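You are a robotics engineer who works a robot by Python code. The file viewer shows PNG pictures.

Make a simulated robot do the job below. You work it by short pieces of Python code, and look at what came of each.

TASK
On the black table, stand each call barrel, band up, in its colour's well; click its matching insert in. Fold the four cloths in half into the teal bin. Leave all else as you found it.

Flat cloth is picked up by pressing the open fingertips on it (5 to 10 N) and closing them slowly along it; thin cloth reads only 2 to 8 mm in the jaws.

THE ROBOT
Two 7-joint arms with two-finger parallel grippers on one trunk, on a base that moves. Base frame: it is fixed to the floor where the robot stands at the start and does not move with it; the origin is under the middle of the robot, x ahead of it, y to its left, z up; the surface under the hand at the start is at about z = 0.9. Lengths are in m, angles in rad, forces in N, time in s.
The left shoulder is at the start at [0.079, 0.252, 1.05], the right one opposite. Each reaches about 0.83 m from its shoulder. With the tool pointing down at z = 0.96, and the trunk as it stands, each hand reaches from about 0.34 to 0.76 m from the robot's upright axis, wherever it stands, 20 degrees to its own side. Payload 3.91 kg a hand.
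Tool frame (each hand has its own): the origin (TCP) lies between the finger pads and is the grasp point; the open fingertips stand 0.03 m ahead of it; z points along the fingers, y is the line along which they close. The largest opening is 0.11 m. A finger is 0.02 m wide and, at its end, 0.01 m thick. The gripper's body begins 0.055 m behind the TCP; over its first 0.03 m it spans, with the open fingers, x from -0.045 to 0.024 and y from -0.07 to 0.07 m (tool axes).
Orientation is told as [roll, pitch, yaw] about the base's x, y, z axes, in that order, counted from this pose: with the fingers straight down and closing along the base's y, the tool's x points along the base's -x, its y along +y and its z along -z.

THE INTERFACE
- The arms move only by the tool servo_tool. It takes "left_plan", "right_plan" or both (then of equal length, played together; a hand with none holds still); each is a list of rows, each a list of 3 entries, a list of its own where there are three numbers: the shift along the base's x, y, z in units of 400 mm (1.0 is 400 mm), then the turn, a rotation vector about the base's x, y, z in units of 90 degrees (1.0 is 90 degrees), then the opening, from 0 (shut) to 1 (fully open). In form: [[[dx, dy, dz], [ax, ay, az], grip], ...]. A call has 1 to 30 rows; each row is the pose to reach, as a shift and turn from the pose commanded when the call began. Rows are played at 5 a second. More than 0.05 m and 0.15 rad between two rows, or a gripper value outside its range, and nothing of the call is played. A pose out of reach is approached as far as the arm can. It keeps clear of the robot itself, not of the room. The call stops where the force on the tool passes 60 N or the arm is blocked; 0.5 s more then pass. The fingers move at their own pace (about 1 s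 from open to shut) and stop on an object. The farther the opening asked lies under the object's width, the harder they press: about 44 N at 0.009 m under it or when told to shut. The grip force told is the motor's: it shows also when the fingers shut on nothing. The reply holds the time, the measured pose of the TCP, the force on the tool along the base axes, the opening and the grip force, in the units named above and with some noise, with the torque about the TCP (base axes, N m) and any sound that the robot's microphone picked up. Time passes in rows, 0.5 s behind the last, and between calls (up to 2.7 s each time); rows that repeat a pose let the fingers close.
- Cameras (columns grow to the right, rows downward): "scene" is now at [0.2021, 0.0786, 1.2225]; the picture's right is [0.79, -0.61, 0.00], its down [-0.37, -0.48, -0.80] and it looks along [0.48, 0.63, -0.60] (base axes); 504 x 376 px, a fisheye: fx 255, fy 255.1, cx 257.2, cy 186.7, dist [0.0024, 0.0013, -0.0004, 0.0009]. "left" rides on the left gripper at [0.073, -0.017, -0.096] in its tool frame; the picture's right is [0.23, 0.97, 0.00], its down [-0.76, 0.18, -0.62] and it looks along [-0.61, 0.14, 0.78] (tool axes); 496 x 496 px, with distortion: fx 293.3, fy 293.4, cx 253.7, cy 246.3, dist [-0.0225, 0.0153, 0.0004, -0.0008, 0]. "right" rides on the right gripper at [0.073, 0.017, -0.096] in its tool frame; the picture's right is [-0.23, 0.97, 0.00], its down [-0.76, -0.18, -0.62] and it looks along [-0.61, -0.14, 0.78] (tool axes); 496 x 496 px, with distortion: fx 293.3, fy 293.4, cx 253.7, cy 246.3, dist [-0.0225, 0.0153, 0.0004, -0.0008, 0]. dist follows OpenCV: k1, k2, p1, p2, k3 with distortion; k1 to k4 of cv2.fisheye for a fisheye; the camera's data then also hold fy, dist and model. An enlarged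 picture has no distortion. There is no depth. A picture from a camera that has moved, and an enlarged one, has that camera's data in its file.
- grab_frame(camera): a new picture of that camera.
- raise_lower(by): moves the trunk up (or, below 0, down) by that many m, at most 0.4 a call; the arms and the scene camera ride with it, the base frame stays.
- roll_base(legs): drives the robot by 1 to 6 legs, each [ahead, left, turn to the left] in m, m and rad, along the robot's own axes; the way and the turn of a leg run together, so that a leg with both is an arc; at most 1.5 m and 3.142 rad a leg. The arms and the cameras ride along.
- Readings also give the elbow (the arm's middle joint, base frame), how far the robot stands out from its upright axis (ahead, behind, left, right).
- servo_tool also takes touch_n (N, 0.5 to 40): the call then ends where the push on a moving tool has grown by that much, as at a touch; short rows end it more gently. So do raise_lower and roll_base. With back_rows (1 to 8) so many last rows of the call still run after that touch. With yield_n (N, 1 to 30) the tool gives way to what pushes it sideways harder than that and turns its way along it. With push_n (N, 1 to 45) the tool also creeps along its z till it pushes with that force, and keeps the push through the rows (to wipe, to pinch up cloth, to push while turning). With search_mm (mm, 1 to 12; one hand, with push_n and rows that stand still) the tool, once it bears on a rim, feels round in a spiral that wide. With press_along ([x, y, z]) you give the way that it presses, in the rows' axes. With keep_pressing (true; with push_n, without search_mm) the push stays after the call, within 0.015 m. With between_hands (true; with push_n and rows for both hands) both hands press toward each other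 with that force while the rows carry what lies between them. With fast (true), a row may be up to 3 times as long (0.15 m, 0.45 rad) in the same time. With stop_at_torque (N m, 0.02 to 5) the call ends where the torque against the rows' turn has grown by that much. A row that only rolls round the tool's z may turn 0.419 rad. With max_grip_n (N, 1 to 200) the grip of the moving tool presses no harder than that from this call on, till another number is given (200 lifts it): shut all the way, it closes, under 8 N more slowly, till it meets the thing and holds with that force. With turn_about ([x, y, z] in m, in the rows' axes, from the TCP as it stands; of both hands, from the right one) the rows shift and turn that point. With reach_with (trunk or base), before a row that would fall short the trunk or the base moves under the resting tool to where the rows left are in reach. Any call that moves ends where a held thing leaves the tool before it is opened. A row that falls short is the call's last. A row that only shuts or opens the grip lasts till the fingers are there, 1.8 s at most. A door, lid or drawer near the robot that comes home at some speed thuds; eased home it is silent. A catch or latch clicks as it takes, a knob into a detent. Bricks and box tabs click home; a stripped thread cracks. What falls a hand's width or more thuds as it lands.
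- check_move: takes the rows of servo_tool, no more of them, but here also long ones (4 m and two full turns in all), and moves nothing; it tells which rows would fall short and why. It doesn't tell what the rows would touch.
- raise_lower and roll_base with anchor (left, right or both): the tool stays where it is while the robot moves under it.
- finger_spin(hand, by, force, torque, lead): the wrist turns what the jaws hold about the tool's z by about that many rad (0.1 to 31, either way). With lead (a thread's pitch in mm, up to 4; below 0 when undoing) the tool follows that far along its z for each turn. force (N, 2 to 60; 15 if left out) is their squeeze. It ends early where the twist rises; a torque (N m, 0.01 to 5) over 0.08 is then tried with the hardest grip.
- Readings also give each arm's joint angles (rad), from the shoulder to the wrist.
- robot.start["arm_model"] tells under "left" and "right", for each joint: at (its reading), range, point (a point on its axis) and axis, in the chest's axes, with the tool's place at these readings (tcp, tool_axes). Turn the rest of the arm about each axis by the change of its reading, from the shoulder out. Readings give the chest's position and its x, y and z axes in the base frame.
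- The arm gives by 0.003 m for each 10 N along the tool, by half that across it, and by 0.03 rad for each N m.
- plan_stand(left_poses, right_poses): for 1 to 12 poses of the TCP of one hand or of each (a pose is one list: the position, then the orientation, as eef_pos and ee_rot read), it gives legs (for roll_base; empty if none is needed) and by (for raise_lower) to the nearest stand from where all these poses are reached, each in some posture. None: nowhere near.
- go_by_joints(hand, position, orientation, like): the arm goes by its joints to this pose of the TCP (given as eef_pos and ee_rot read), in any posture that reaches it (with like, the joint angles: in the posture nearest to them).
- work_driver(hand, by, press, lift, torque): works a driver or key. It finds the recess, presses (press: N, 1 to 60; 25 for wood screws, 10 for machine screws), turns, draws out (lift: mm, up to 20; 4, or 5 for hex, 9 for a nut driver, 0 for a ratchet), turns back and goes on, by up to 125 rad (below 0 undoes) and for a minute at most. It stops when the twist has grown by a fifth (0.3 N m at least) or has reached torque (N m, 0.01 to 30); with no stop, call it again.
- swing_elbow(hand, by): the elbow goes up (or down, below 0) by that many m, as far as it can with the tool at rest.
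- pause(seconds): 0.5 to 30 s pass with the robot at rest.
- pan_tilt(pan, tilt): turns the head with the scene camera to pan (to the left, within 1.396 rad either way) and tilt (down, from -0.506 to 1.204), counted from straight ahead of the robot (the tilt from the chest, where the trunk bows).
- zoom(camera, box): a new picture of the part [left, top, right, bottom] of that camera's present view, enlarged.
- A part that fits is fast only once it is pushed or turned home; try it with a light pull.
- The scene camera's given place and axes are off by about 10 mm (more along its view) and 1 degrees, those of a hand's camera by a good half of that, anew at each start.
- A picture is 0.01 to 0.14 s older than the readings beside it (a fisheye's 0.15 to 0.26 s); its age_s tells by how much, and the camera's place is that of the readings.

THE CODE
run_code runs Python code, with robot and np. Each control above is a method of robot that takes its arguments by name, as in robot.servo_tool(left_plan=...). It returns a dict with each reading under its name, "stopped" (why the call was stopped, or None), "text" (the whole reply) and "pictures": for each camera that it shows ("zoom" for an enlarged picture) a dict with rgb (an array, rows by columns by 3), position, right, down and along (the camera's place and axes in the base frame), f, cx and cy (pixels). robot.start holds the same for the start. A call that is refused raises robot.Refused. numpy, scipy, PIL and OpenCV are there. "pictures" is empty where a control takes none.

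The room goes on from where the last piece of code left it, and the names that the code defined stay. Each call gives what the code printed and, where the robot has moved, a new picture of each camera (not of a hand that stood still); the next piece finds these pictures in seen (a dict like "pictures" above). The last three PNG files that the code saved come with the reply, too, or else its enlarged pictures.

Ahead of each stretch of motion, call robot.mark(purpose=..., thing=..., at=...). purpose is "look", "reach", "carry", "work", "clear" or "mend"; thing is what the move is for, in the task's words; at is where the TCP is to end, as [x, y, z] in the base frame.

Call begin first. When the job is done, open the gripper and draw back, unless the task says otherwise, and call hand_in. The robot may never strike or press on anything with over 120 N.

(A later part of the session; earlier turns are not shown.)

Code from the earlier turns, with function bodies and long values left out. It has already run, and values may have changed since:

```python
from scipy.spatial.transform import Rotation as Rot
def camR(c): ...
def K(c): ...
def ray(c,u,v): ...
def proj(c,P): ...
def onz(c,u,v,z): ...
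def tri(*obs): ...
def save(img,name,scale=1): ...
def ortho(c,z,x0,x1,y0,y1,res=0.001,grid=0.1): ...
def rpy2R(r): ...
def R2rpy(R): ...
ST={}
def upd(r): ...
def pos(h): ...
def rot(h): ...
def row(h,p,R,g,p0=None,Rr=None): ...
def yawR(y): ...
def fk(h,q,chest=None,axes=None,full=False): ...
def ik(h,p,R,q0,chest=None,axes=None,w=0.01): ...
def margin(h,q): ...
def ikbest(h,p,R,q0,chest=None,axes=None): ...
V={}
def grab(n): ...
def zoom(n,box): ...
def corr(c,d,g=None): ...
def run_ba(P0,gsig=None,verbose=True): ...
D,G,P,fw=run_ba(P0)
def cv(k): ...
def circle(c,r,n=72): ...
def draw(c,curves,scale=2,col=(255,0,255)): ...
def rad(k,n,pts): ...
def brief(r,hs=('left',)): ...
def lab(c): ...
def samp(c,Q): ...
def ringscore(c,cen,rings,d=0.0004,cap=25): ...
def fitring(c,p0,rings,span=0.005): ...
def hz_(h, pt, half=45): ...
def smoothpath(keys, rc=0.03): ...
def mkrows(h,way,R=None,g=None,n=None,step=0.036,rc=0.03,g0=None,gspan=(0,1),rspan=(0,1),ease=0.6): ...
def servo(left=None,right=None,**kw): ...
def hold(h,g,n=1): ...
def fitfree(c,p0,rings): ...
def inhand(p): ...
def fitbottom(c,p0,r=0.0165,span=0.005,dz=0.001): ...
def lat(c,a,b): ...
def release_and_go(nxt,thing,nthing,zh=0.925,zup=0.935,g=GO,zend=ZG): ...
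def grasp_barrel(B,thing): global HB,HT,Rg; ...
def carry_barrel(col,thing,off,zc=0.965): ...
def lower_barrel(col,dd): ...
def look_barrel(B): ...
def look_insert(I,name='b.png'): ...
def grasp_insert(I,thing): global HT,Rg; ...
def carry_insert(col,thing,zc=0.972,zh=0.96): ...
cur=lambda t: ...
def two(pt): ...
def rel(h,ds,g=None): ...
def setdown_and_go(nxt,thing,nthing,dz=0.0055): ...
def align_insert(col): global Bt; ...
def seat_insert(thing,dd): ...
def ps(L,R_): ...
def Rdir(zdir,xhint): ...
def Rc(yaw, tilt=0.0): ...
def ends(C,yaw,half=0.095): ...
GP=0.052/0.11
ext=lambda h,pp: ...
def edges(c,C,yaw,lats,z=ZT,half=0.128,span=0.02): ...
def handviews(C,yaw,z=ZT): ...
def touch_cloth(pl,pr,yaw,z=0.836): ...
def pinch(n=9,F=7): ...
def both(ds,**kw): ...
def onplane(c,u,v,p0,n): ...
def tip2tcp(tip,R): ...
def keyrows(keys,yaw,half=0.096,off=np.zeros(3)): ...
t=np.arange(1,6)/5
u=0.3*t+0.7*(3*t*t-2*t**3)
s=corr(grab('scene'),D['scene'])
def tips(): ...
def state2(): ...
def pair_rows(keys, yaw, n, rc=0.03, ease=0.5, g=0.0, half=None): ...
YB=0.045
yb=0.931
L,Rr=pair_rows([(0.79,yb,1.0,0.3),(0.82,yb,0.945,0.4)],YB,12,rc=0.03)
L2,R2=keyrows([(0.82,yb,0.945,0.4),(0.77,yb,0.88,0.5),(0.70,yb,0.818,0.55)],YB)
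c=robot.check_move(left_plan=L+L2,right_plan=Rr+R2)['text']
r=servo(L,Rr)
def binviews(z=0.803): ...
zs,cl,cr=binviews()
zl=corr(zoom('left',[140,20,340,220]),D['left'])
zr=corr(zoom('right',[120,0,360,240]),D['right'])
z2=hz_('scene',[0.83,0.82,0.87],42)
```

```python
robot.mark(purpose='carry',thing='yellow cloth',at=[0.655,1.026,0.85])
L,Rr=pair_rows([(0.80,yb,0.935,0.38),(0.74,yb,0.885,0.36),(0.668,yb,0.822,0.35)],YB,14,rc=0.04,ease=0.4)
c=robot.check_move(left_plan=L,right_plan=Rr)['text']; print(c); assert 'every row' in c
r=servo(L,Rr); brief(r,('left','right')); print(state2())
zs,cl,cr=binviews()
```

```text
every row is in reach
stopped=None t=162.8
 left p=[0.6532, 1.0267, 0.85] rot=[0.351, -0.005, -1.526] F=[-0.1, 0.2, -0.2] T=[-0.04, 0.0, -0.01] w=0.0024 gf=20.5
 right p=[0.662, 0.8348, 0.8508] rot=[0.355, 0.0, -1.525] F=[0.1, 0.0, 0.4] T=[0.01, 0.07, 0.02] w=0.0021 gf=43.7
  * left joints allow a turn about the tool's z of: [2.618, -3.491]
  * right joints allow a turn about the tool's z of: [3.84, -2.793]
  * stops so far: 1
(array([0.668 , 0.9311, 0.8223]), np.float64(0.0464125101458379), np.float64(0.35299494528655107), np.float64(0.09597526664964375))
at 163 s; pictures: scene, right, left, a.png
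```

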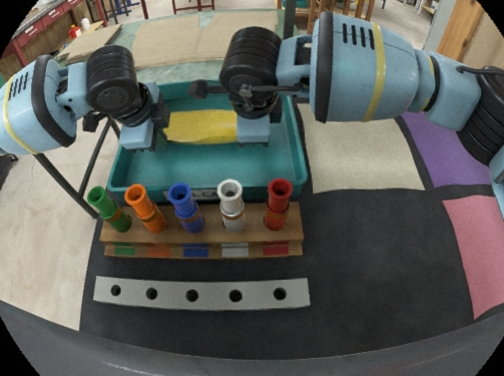

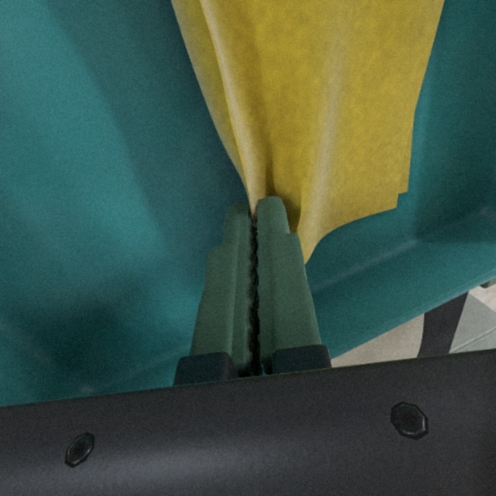

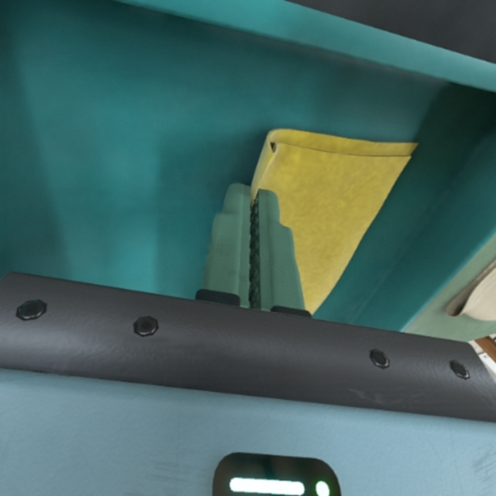

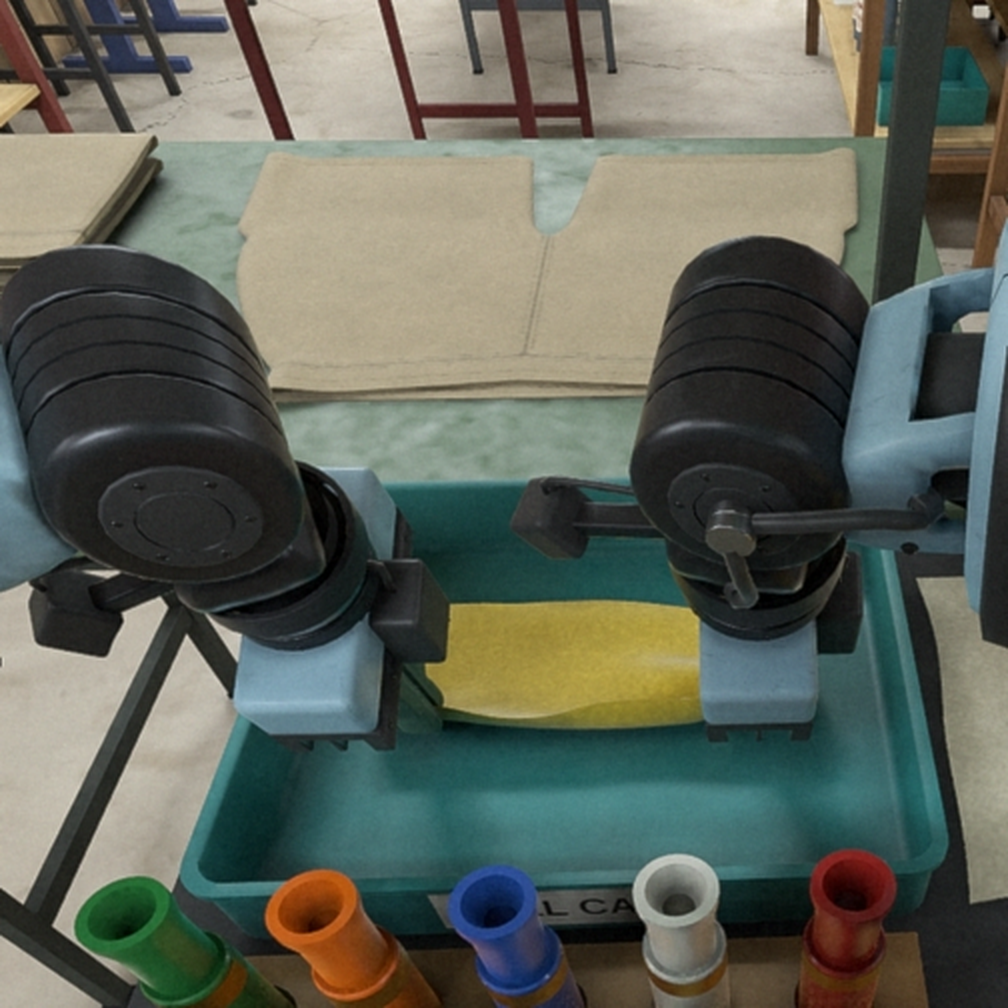

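```python
zl=corr(zoom('left',[220,90,440,310]),D['left']); zr=corr(zoom('right',[160,20,460,320]),D['right'])
save(np.hstack([zl['rgb'],zr['rgb']]),'b.png',1.8)
def binortho(cs,z=0.806,name='a.png'): save(np.hstack([ortho(c,z,0.52,0.88,0.74,1.12,res=0.0006,grid=0.05) for c in cs]),name)
binortho((cl,zs,cr))
```

```text
at 163 s; pictures: b.png, a.png
```

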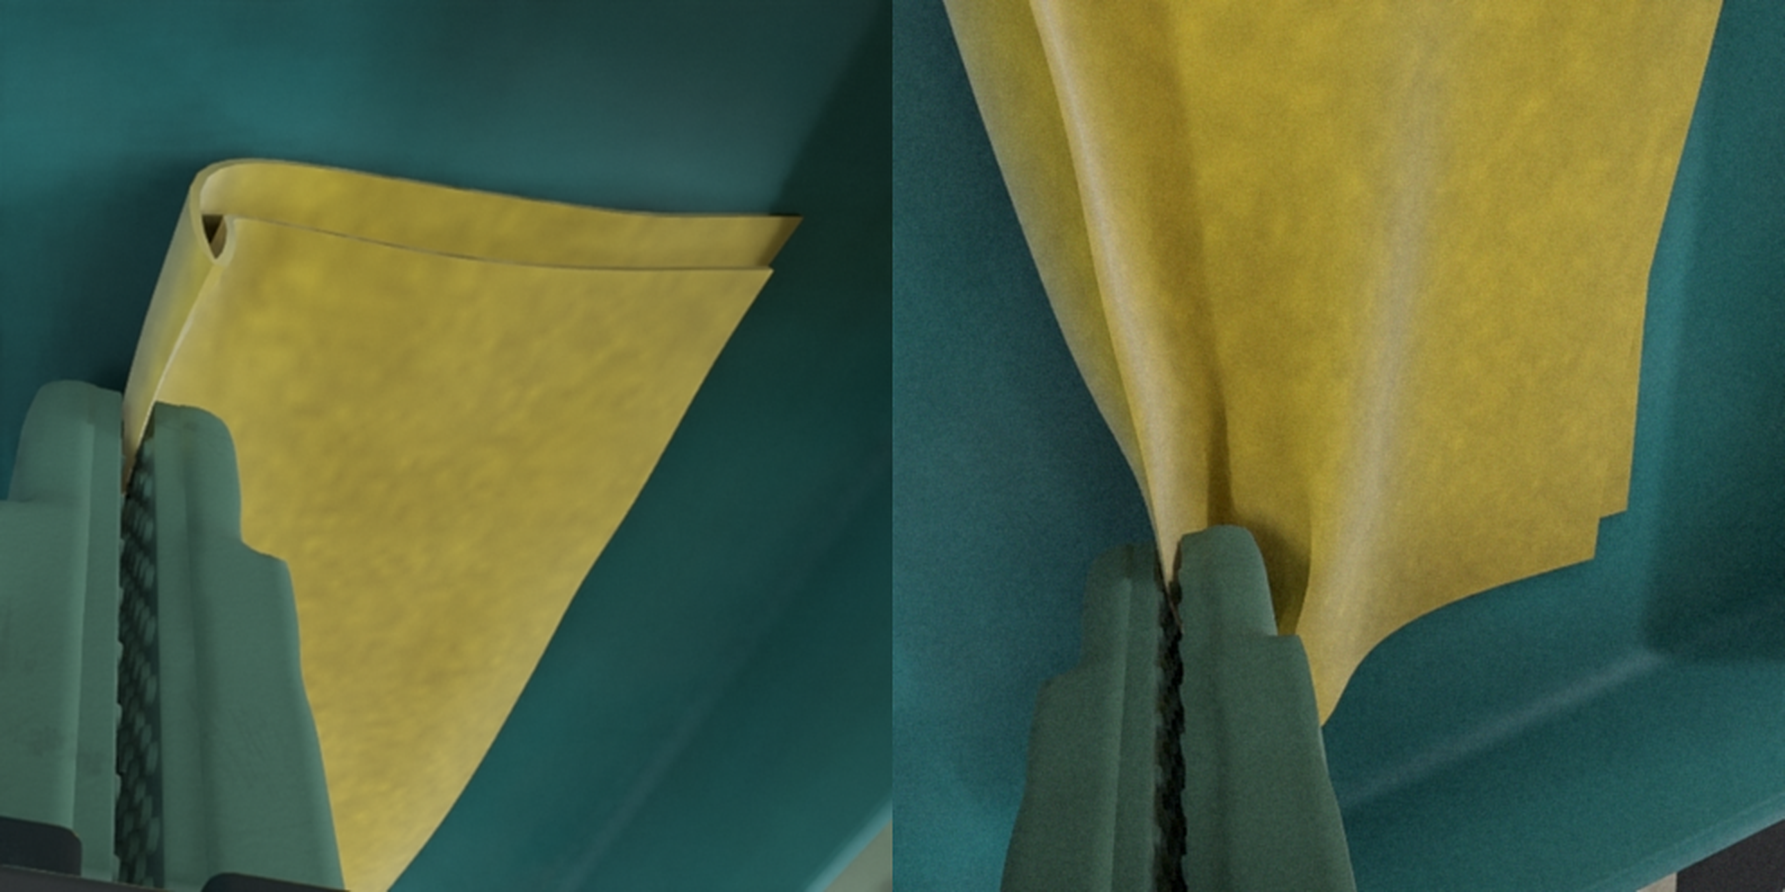

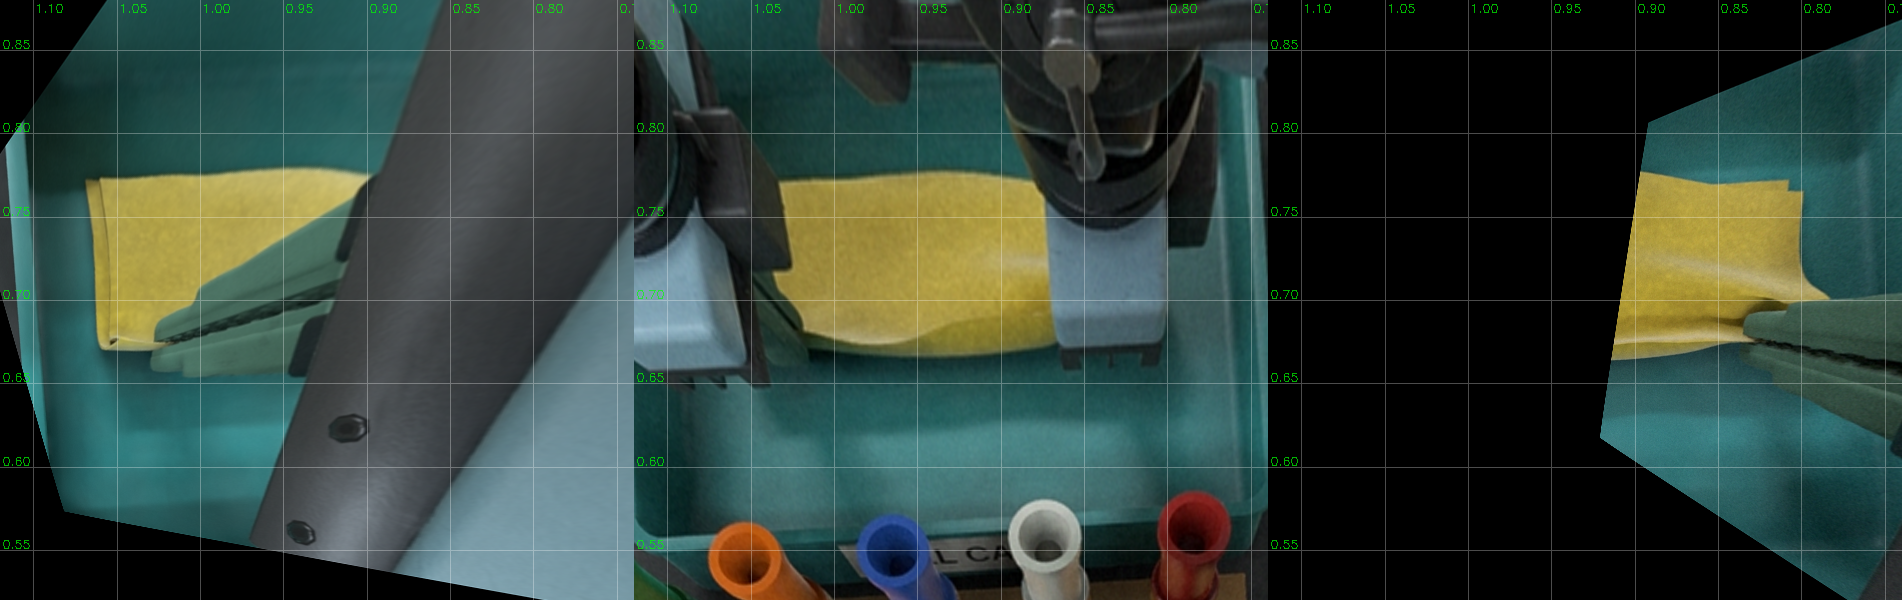

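```python
L,Rr=pair_rows([(0.656,yb,0.8145,0.42)],YB,3,ease=0.2)
r=servo(L,Rr); brief(r,('left','right'))
robot.mark(purpose='clear',thing='yellow cloth',at=[0.63,1.026,0.96])
L,Rr=pair_rows([(0.652,yb,0.817,0.42)],YB,1,g=0.2)
r=servo(L,Rr); brief(r,('left','right'))
L,Rr=pair_rows([(0.641,yb,0.826,0.38),(0.635,yb,0.87,0.2),(0.64,yb,0.95,0.0)],YB,9,rc=0.02,ease=0.5,g=0.2)
r=servo(L,Rr); brief(r,('left','right'))
zs,cl,cr=binviews(); binortho((cl,zs,cr),name='b.png')
```

```text
stopped=None t=163.8
 left p=[0.6393, 1.0259, 0.8425] rot=[0.417, 0.002, -1.523] F=[-0.2, 0.0, -0.5] T=[-0.03, -0.04, 0.0] w=0.0024 gf=20.0
 right p=[0.6485, 0.8342, 0.8417] rot=[0.417, -0.004, -1.527] F=[0.1, 0.1, 0.5] T=[-0.01, 0.07, 0.02] w=0.0021 gf=43.8
  * left joints allow a turn about the tool's z of: [2.793, -3.84]
  * right joints allow a turn about the tool's z of: [3.665, -2.967]
  * stops so far: 1
stopped=None t=164.6
 left p=[0.6361, 1.0265, 0.8443] rot=[0.424, 0.002, -1.524] F=[-0.2, 0.2, -0.5] T=[-0.05, -0.04, 0.0] w=0.0224 gf=0.0
 right p=[0.6438, 0.8341, 0.8445] rot=[0.417, -0.004, -1.527] F=[-0.2, 0.0, 0.2] T=[0.01, -0.01, 0.0] w=0.022 gf=0.2
  * left joints allow a turn about the tool's z of: [2.793, -3.84]
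  * right joints allow a turn about the tool's z of: [3.665, -2.967]
  * stops so far: 1
stopped=None t=166.9
 left p=[0.6351, 1.0273, 0.9803] rot=[0.0, -0.003, -1.527] F=[-0.2, -0.1, -0.2] T=[0.01, -0.02, -0.01] w=0.0224 gf=0.0
 right p=[0.6444, 0.8356, 0.9803] rot=[0.0, 0.007, -1.525] F=[-0.1, -0.1, 0.0] T=[0.04, -0.01, 0.02] w=0.022 gf=0.1
  * left joints allow a turn about the tool's z of: [2.443, -3.665]
  * right joints allow a turn about the tool's z of: [3.491, -2.443]
  * stops so far: 1
at 167 s; pictures: scene, right, left, a.png, b.png
```

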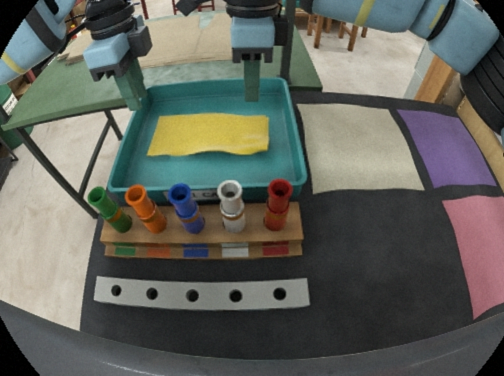

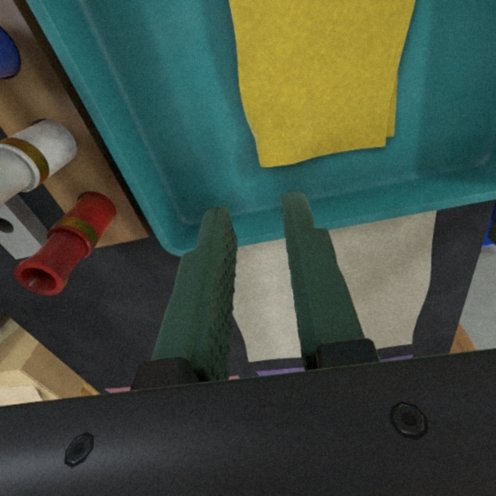

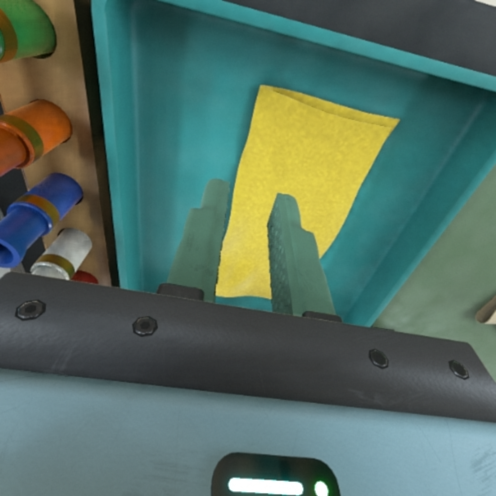

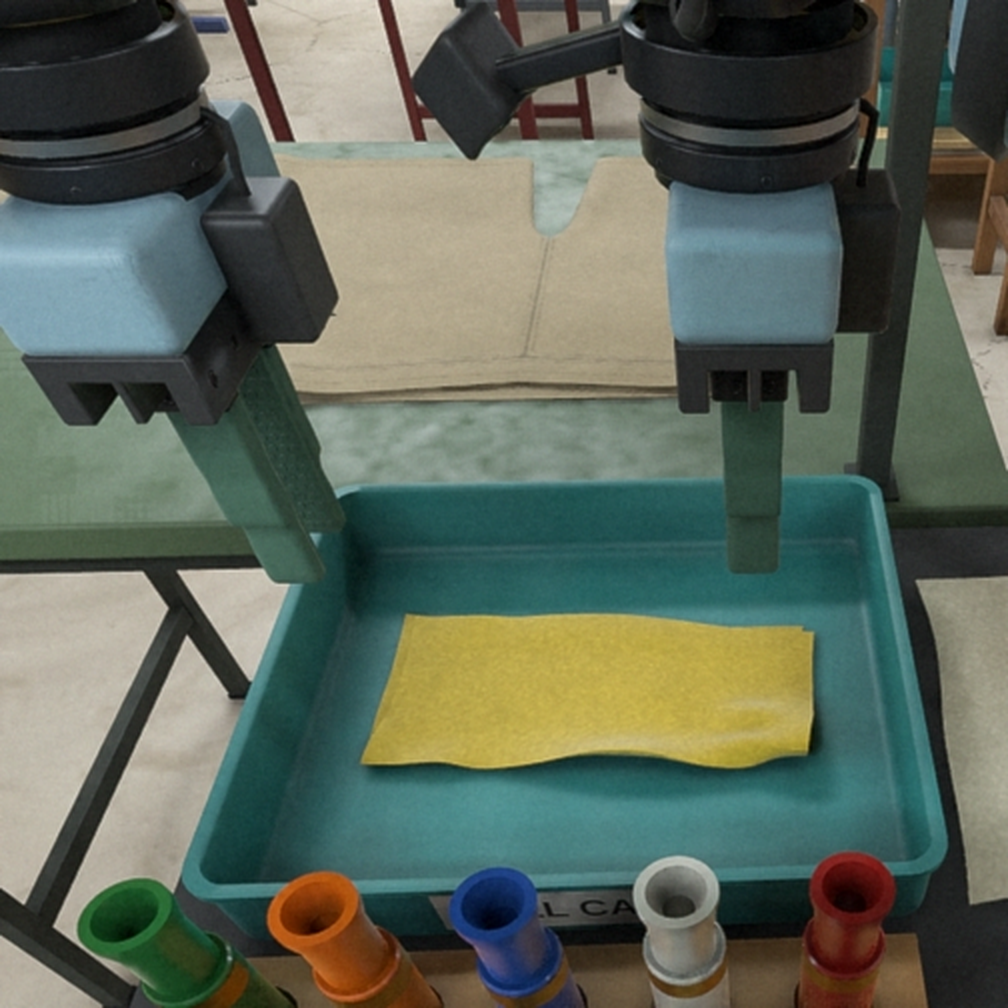

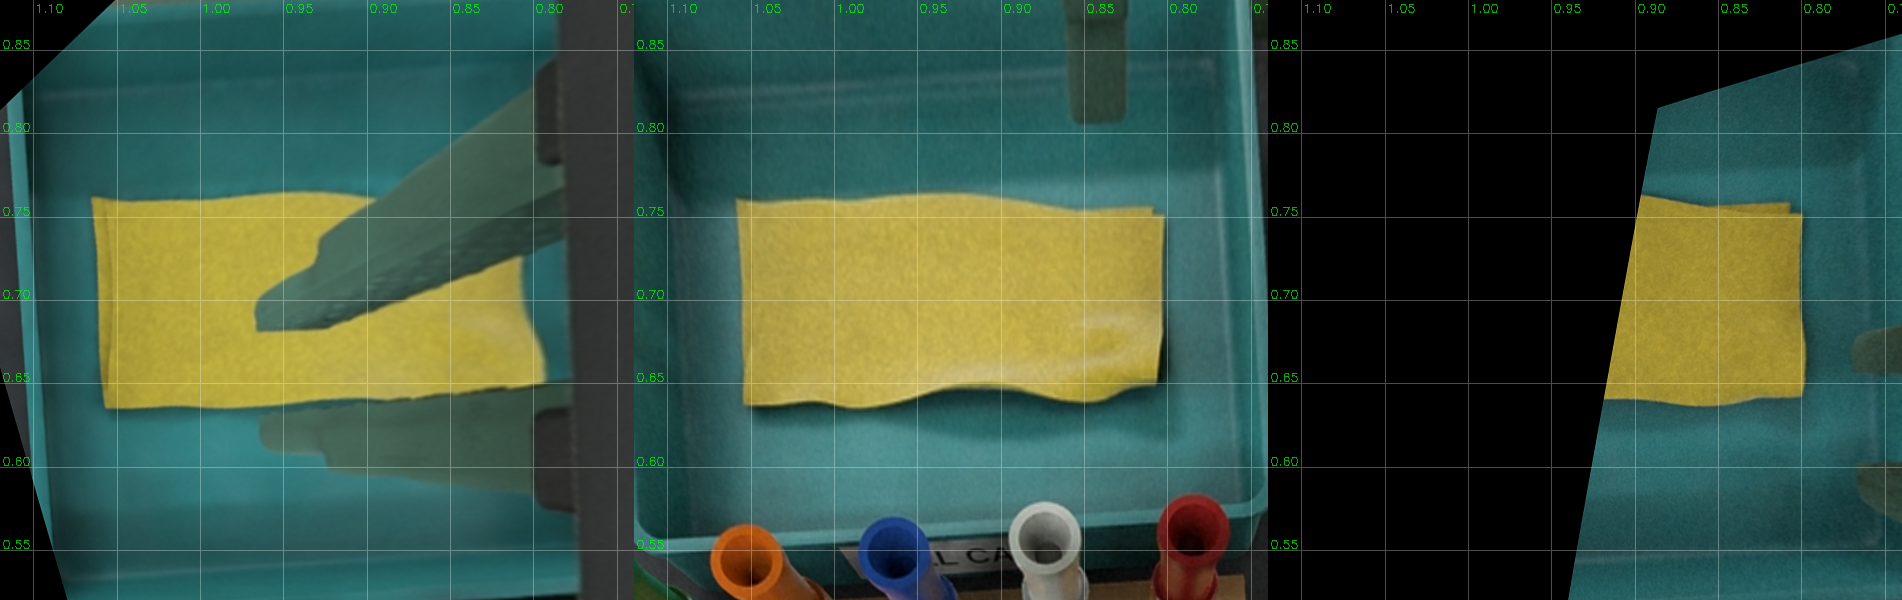

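```python
z1=hz_('scene',[0.66,0.85,0.81],42); z2=hz_('left',[0.68,0.83,0.81],45)
save(np.hstack([z1['rgb'][:496],z2['rgb']]),'a.png',1.8)
zw=hz_('scene',[0.70,0.60,0.80],75)
save(ortho(zw,0.801,0.52,0.88,0.42,0.78,res=0.0004,grid=0.05),'b.png')
CW=np.array([0.692,0.602]); print(edges(zw,CW,0.043,(0.115,0.06,0,-0.06,-0.115),0.801)); print(edges(zw,CW,0.043+np.pi/2,(0.115,0.06,0,-0.06,-0.115),0.801))
```

```text
[(0.115, -0.1293, 0.123, -0.0032), (0.06, -0.1228, 0.1253, 0.0012), (0, -0.125, 0.1303, 0.0026), (-0.06, -0.124, 0.1248, 0.0004), (-0.115, -0.1303, 0.1228, -0.0037)]
[(0.115, -0.1223, 0.1268, 0.0022), (0.06, -0.1243, 0.1255, 0.0006), (0, -0.1305, 0.1245, -0.003), (-0.06, -0.1298, 0.1205, -0.0047), (-0.115, -0.1253, 0.1255, 0.0001)]
at 167 s; pictures: a.png, b.png
```

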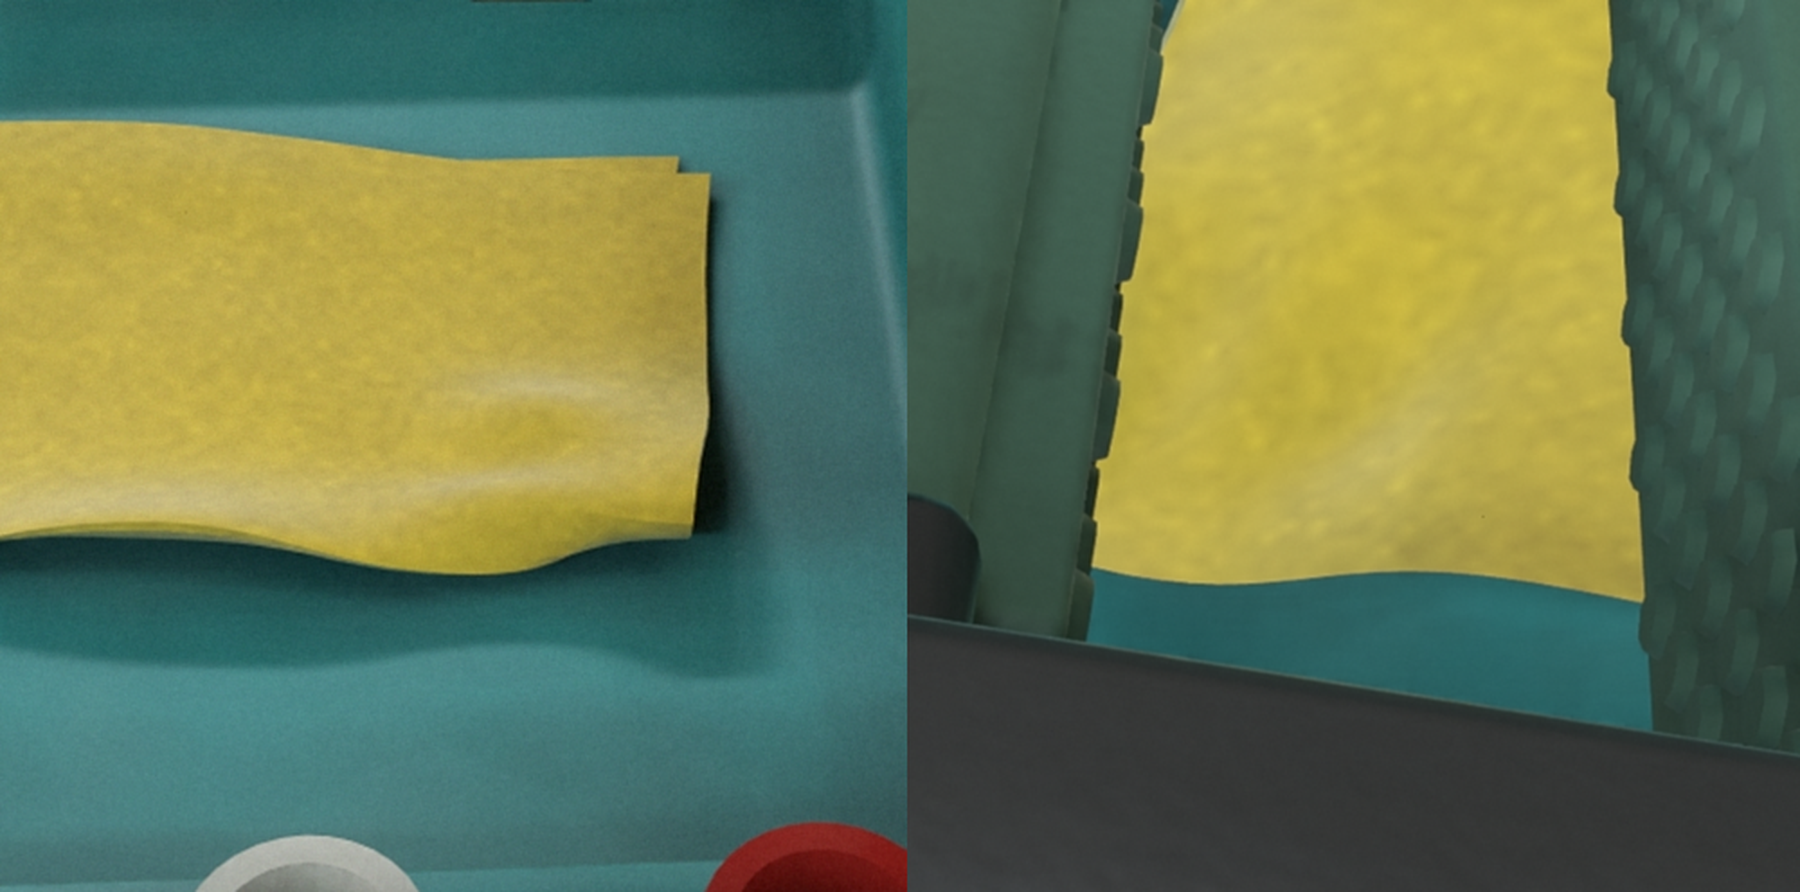

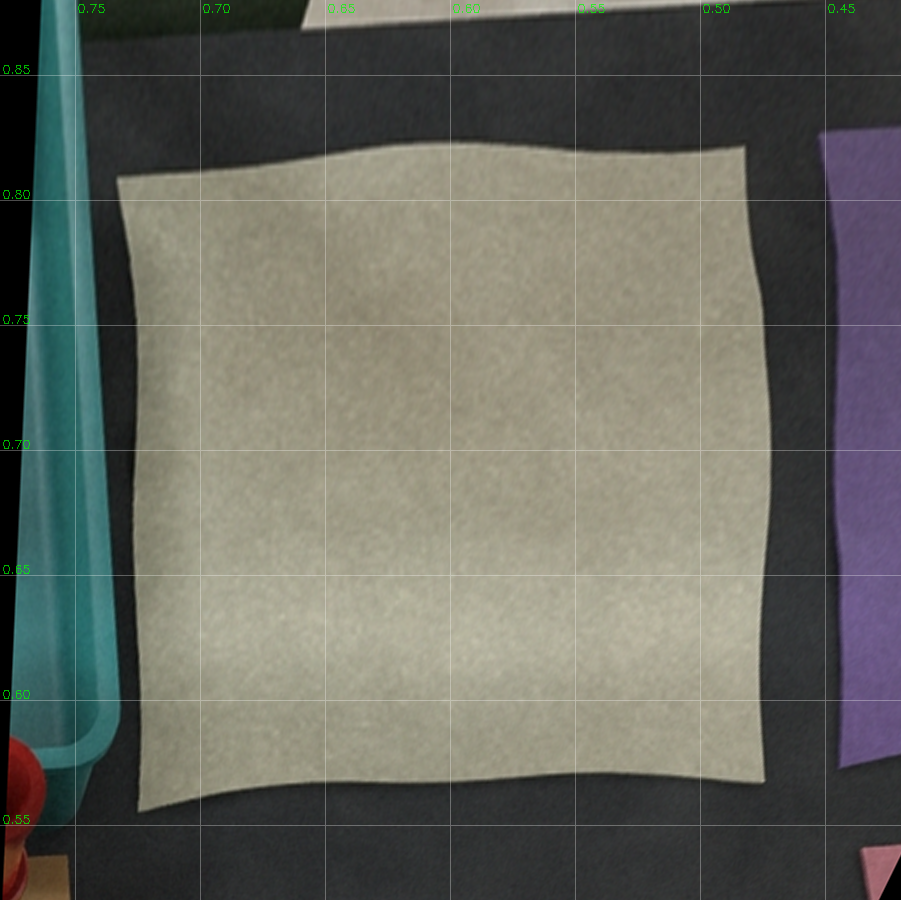

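```python
def roll_to(x,y,via=None):
    bx,by,bh=ST['robot x, y, heading']; legs=[]
    for (qx,qy) in ([via] if via else [])+[(x,y)]:
        d=Rot.from_rotvec([0,0,-bh]).as_matrix()@np.array([qx-bx,qy-by,0]); legs.append([float(d[0]),float(d[1]),0.0]); bx,by=qx,qy
    r=upd(robot.roll_base(legs=legs)); print(r['stopped'],r['robot x, y, heading'],r['left_eef_pos'],r['right_eef_pos'],r['left_force'],r['right_force']); return r
def hover_cloth(C,yaw,n,z=0.93,zvia=None):
    pl,pr=ends(C,yaw,0.096); out=[]
    for h,q in (('left',pl),('right',pr)):
        zz=max(pos(h)[2]-0.02,z+0.01) if zvia is None else zvia
        out.append(mkrows(h,[[q[0],q[1],zz],[q[0],q[1],z]],Rc(yaw),g=GP,n=n,rc=0.04,gspan=(0.1,0.7)))
    c=robot.check_move(left_plan=out[0]+[row('left',[pl[0],pl[1],0.828],Rc(yaw),GP)],right_plan=out[1]+[row('right',[pr[0],pr[1],0.828],Rc(yaw),GP)])['text']; print(c); assert 'every row' in c
    r=servo(*out); brief(r,('left','right'))
CW=np.array([0.693,0.602]); yw=0.043
pl,pr=ends(CW,yw,0.096)
robot.mark(purpose='reach',thing='white cloth',at=[float(pl[0]),float(pl[1]),0.833])
roll_to(0.078,0.635)
hover_cloth(CW,yw,7)
cl,cr=handviews(CW,yw,0.801)
```

```text
None [0.0743, 0.6366, 0.001] [0.6202, 0.843, 0.98] [0.629, 0.6509, 0.98] [-0.4, 0.3, -0.3] [-0.1, -0.2, 0.1]
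every row is in reach
stopped=None t=171.3
 left p=[0.6885, 0.6974, 0.9293] rot=[0.0, 0.0, -1.527] F=[-0.3, 0.2, -0.7] T=[-0.03, -0.04, -0.01] w=0.0522 gf=0.1
 right p=[0.6972, 0.5058, 0.9297] rot=[0.002, -0.002, -1.525] F=[0.0, -0.2, 0.1] T=[0.03, 0.0, 0.01] w=0.0522 gf=0.0
  * left joints allow a turn about the tool's z of: [2.269, -3.491]
  * right joints allow a turn about the tool's z of: [3.665, -2.094]
  * stops so far: 1
left  [(0.115, -0.1248, 0.1275, 0.0014), (0.06, -0.1193, 0.1308, 0.0057), (0, -0.1205, 0.1358, 0.0077), (-0.06, -0.1195, 0.1365, 0.0085)]
right [(-0.06, -0.1208, nan, nan), (-0.095, -0.1243, 0.1245, 0.0001), (-0.115, -0.1268, 0.125, -0.0009)]
at 171 s; pictures: scene, right, left, a.png
```

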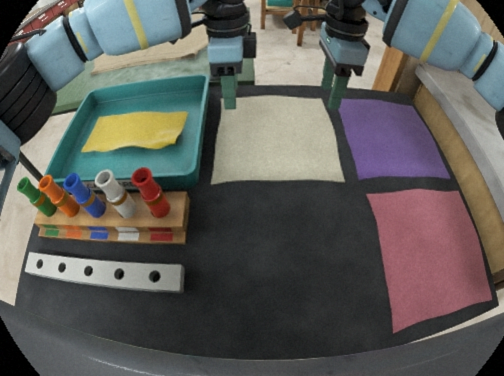

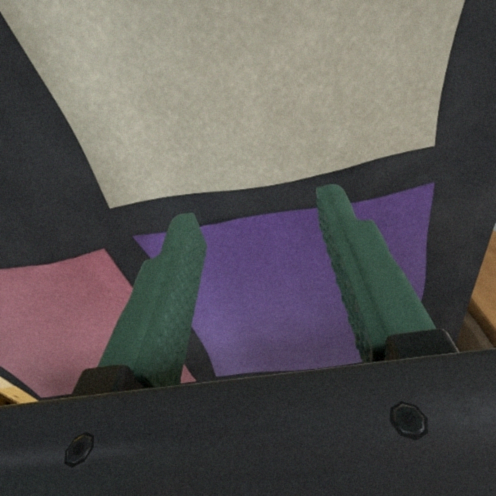

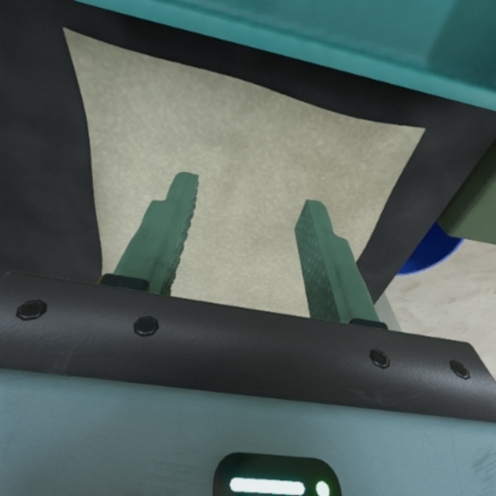

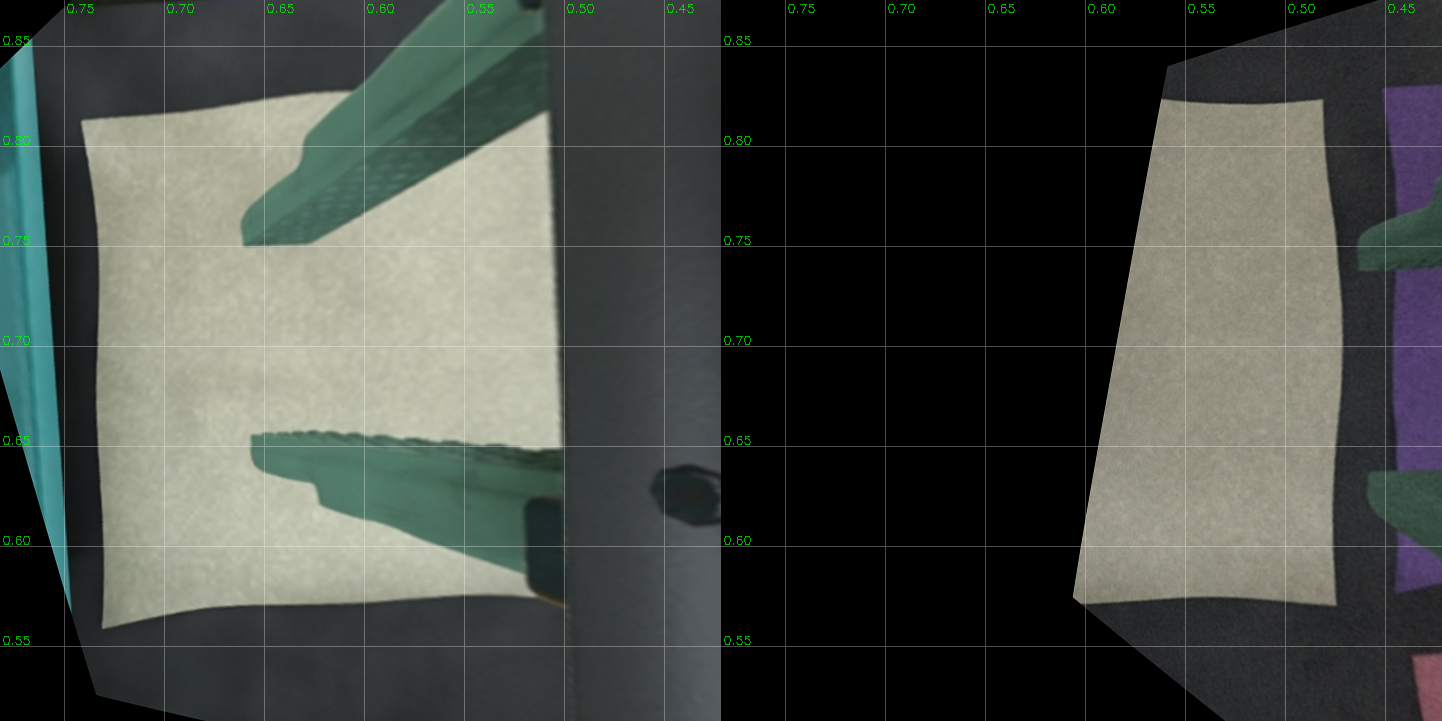

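```python
pl=pl+[0.002,0.002]; pr=pr+[0.0005,-0.001]
touch_cloth(pl,pr,yw,z=0.839)
assert ST['left_force'][2]>4 and ST['right_force'][2]>4
r=pinch(n=8)
s=hz_('scene',np.r_[CW,0.82],80); save(s['rgb'],'a.png',2)
```

```text
stopped=None t=172.7
 left p=[0.6915, 0.7004, 0.8395] rot=[0.0, 0.0, -1.526] F=[-0.3, 0.3, -0.2] T=[-0.05, -0.04, 0.01] w=0.0522 gf=0.0
 right p=[0.6977, 0.5054, 0.8388] rot=[0.0, -0.003, -1.535] F=[0.1, -0.2, 0.2] T=[0.03, 0.02, 0.0] w=0.0522 gf=0.1
  * left joints allow a turn about the tool's z of: [2.269, -3.491]
  * right joints allow a turn about the tool's z of: [3.665, -2.269]
  * stops so far: 1
stopped=None t=173.8
 left p=[0.6914, 0.7003, 0.8349] rot=[0.002, 0.002, -1.526] F=[0.0, 0.5, 6.8] T=[0.04, 0.0, 0.01] w=0.0522 gf=0.0
 right p=[0.6974, 0.5055, 0.8334] rot=[0.005, -0.004, -1.534] F=[-0.1, -0.7, 7.5] T=[-0.04, 0.0, 0.01] w=0.0522 gf=0.2
  * left_mean force: [-0.41, 0.31, 3.23]
  * right_mean force: [0.14, -0.28, 2.58]
  * left joints allow a turn about the tool's z of: [2.269, -3.491]
  * right joints allow a turn about the tool's z of: [3.665, -2.269]
  * stops so far: 1
stopped=None t=182.2
 left p=[0.691, 0.6999, 0.8348] rot=[0.002, 0.003, -1.532] F=[-0.5, 0.8, 8.5] T=[0.02, -0.04, 0.01] w=0.0024 gf=13.1
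 right p=[0.6978, 0.5059, 0.8335] rot=[0.0, 0.002, -1.527] F=[0.2, 1.0, 8.3] T=[-0.04, -0.03, 0.07] w=0.0024 gf=38.0
  * left_mean force: [-0.77, 0.43, 6.9]
  * right_mean force: [0.72, 0.74, 6.96]
  * left joints allow a turn about the tool's z of: [2.269, -3.491]
  * right joints allow a turn about the tool's z of: [3.665, -2.269]
  * stops so far: 1
at 182 s; pictures: scene, right, left, a.png
```

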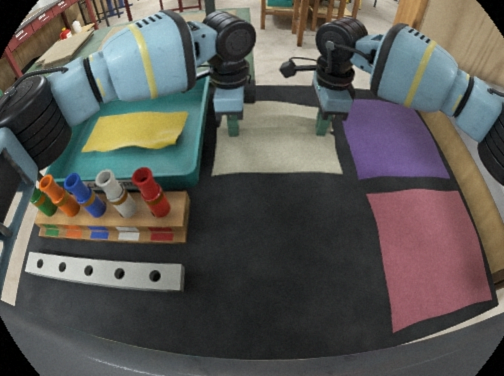

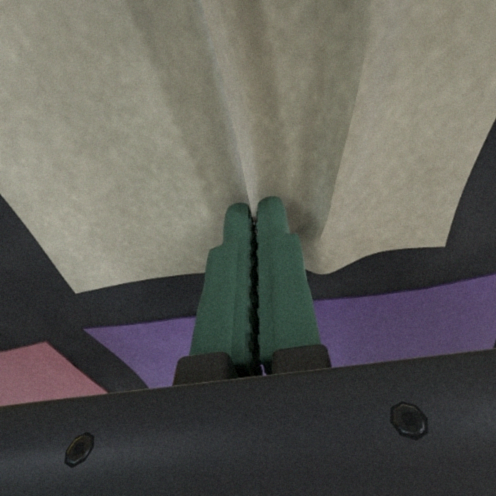

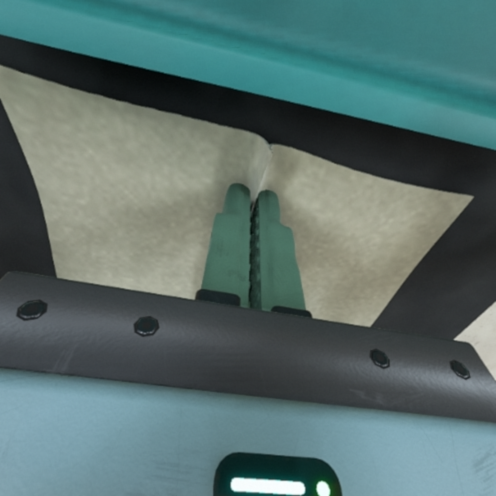

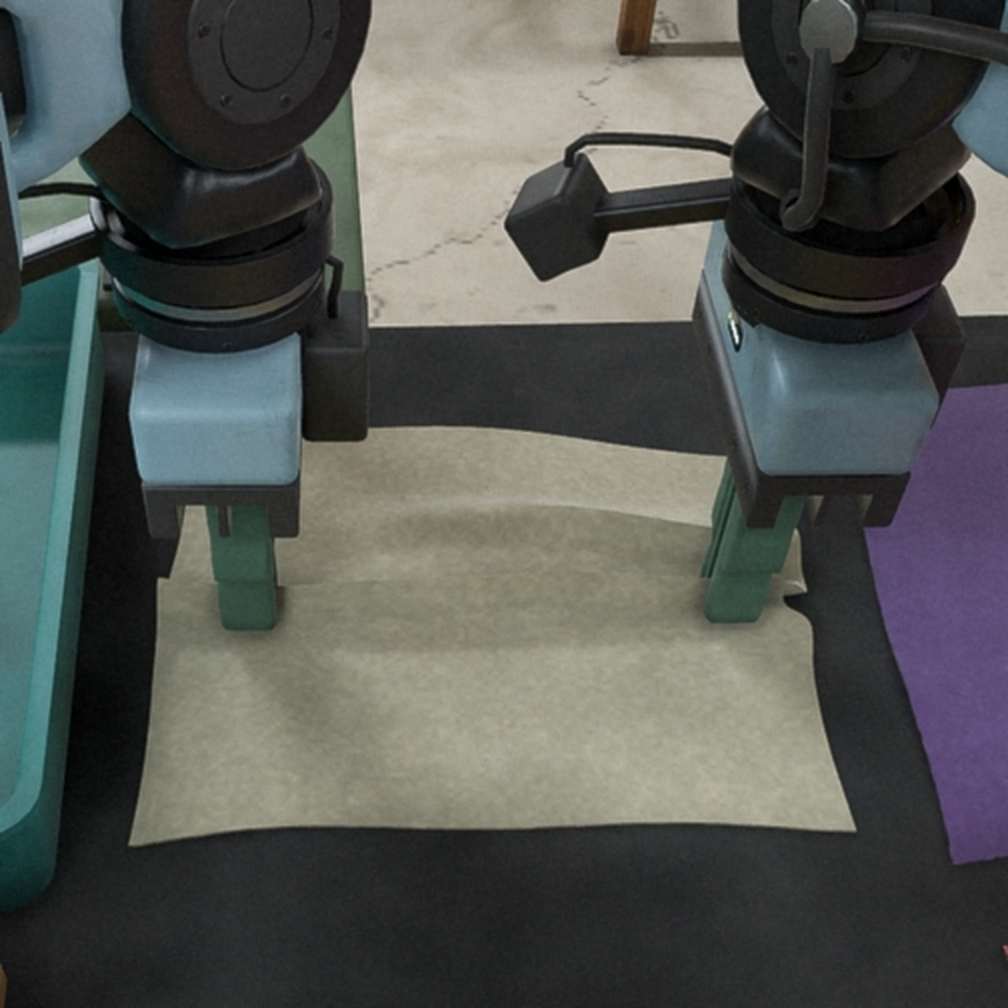

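```python
def lift(thing,dz=0.203,fwd=0.0,n=11):
    p=pos('left'); robot.mark(purpose='work',thing=thing,at=[float(p[0]+fwd),float(p[1]),float(p[2]+dz)])
    t=np.arange(1,n+1)/n; u=0.4*t+0.6*(3*t*t-2*t**3); w=np.clip((u-0.6)/0.4,0,1); w=w*w*(3-2*w)
    e=np.clip(u*4,0,1)
    r=servo(rel('left',[(fwd*b,-0.001*c,dz*a) for a,b,c in zip(u,w,e)]),rel('right',[(fwd*b,0.001*c,dz*a) for a,b,c in zip(u,w,e)])); brief(r,('left','right'))
    m=state2()[0]; s=hz_('scene',m-[0,0,0.06],90); save(s['rgb'],'a.png',1.6); print(state2())
lift('white cloth')
```

```text
stopped=None t=184.9
 left p=[0.691, 0.6993, 1.0335] rot=[-0.005, 0.004, -1.527] F=[-0.2, -0.3, -0.5] T=[-0.06, -0.03, -0.01] w=0.0024 gf=12.9
 right p=[0.6978, 0.5067, 1.0324] rot=[-0.006, 0.003, -1.529] F=[-0.1, 0.4, -0.1] T=[0.05, 0.01, 0.01] w=0.0024 gf=37.1
  * left joints allow a turn about the tool's z of: [2.269, -3.665]
  * right joints allow a turn about the tool's z of: [3.84, -2.094]
  * stops so far: 1
(array([0.6942, 0.6031, 1.003 ]), np.float64(0.0351382844523923), np.float64(-0.005527141930964293), np.float64(0.09637494953145691))
at 185 s; pictures: scene, right, left, a.png
```

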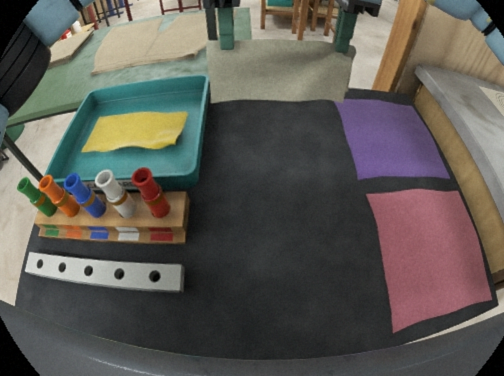

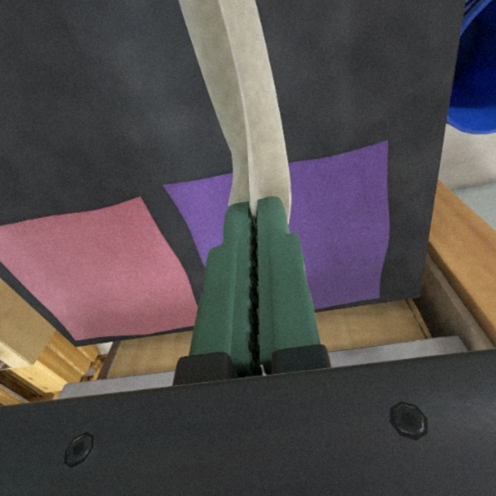

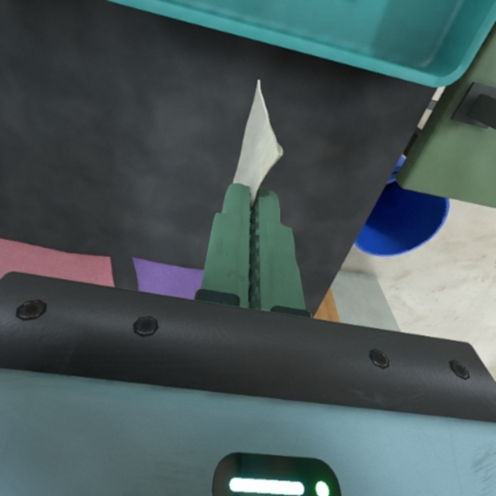

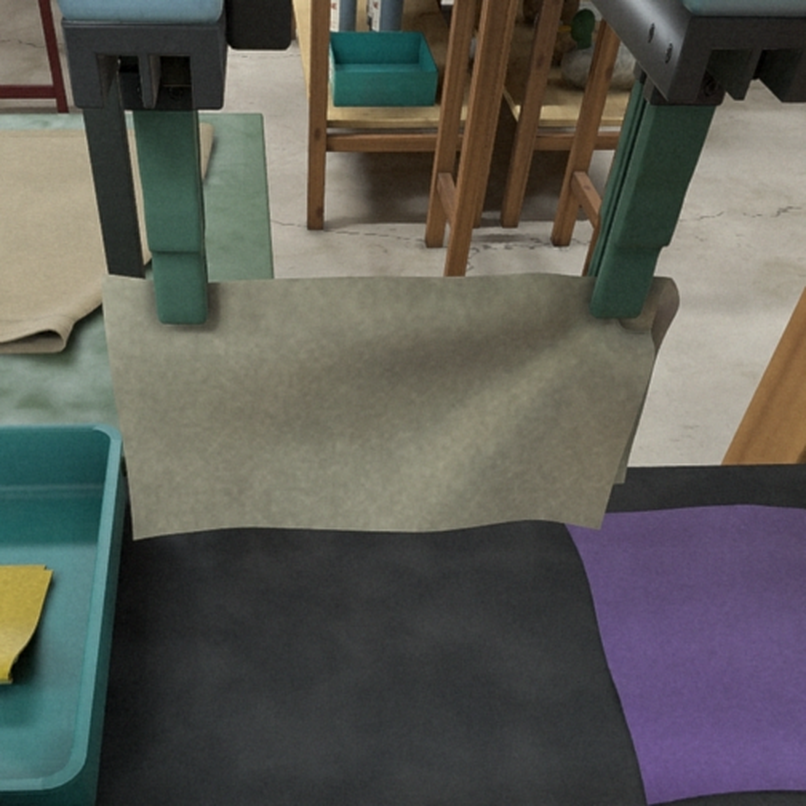

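```python
robot.mark(purpose='carry',thing='white cloth',at=[0.645,1.026,0.85])
roll_to(0.077,0.825)
def to_bin(x=0.778,z=0.955,tl=0.33,n=11):
    L,Rr=pair_rows([(x-0.008,yb-0.01,0.997,tl*0.9),(x,yb,z,tl)],YB,n,rc=0.03,ease=0.8)
    c=robot.check_move(left_plan=L,right_plan=Rr)['text']; print(c); assert 'every row' in c
    r=servo(L,Rr); brief(r,('left','right')); print(state2())
to_bin()
zs,cl,cr=binviews(); binortho((cl,zs,cr),name='b.png')
```

```text
None [0.0831, 0.8236, -0.003] [0.6934, 0.8914, 1.033] [0.6994, 0.6986, 1.0317] [-0.6, -0.4, -0.4] [0.0, 1.0, 0.2]
every row is in reach
stopped=None t=189.8
 left p=[0.7643, 1.0256, 0.9834] rot=[0.33, -0.002, -1.527] F=[-0.6, -0.2, -0.2] T=[-0.04, -0.06, 0.0] w=0.0024 gf=12.9
 right p=[0.7721, 0.8328, 0.9833] rot=[0.332, 0.002, -1.527] F=[-0.1, 0.3, 0.1] T=[0.01, 0.04, 0.01] w=0.0024 gf=38.0
  * left joints allow a turn about the tool's z of: [2.094, -3.84]
  * right joints allow a turn about the tool's z of: [3.84, -2.094]
  * stops so far: 1
(array([0.7779, 0.9296, 0.955 ]), np.float64(0.04072664433856649), np.float64(0.33099821122763784), np.float64(0.09642202383953705))
at 190 s; pictures: scene, right, left, a.png, b.png
```

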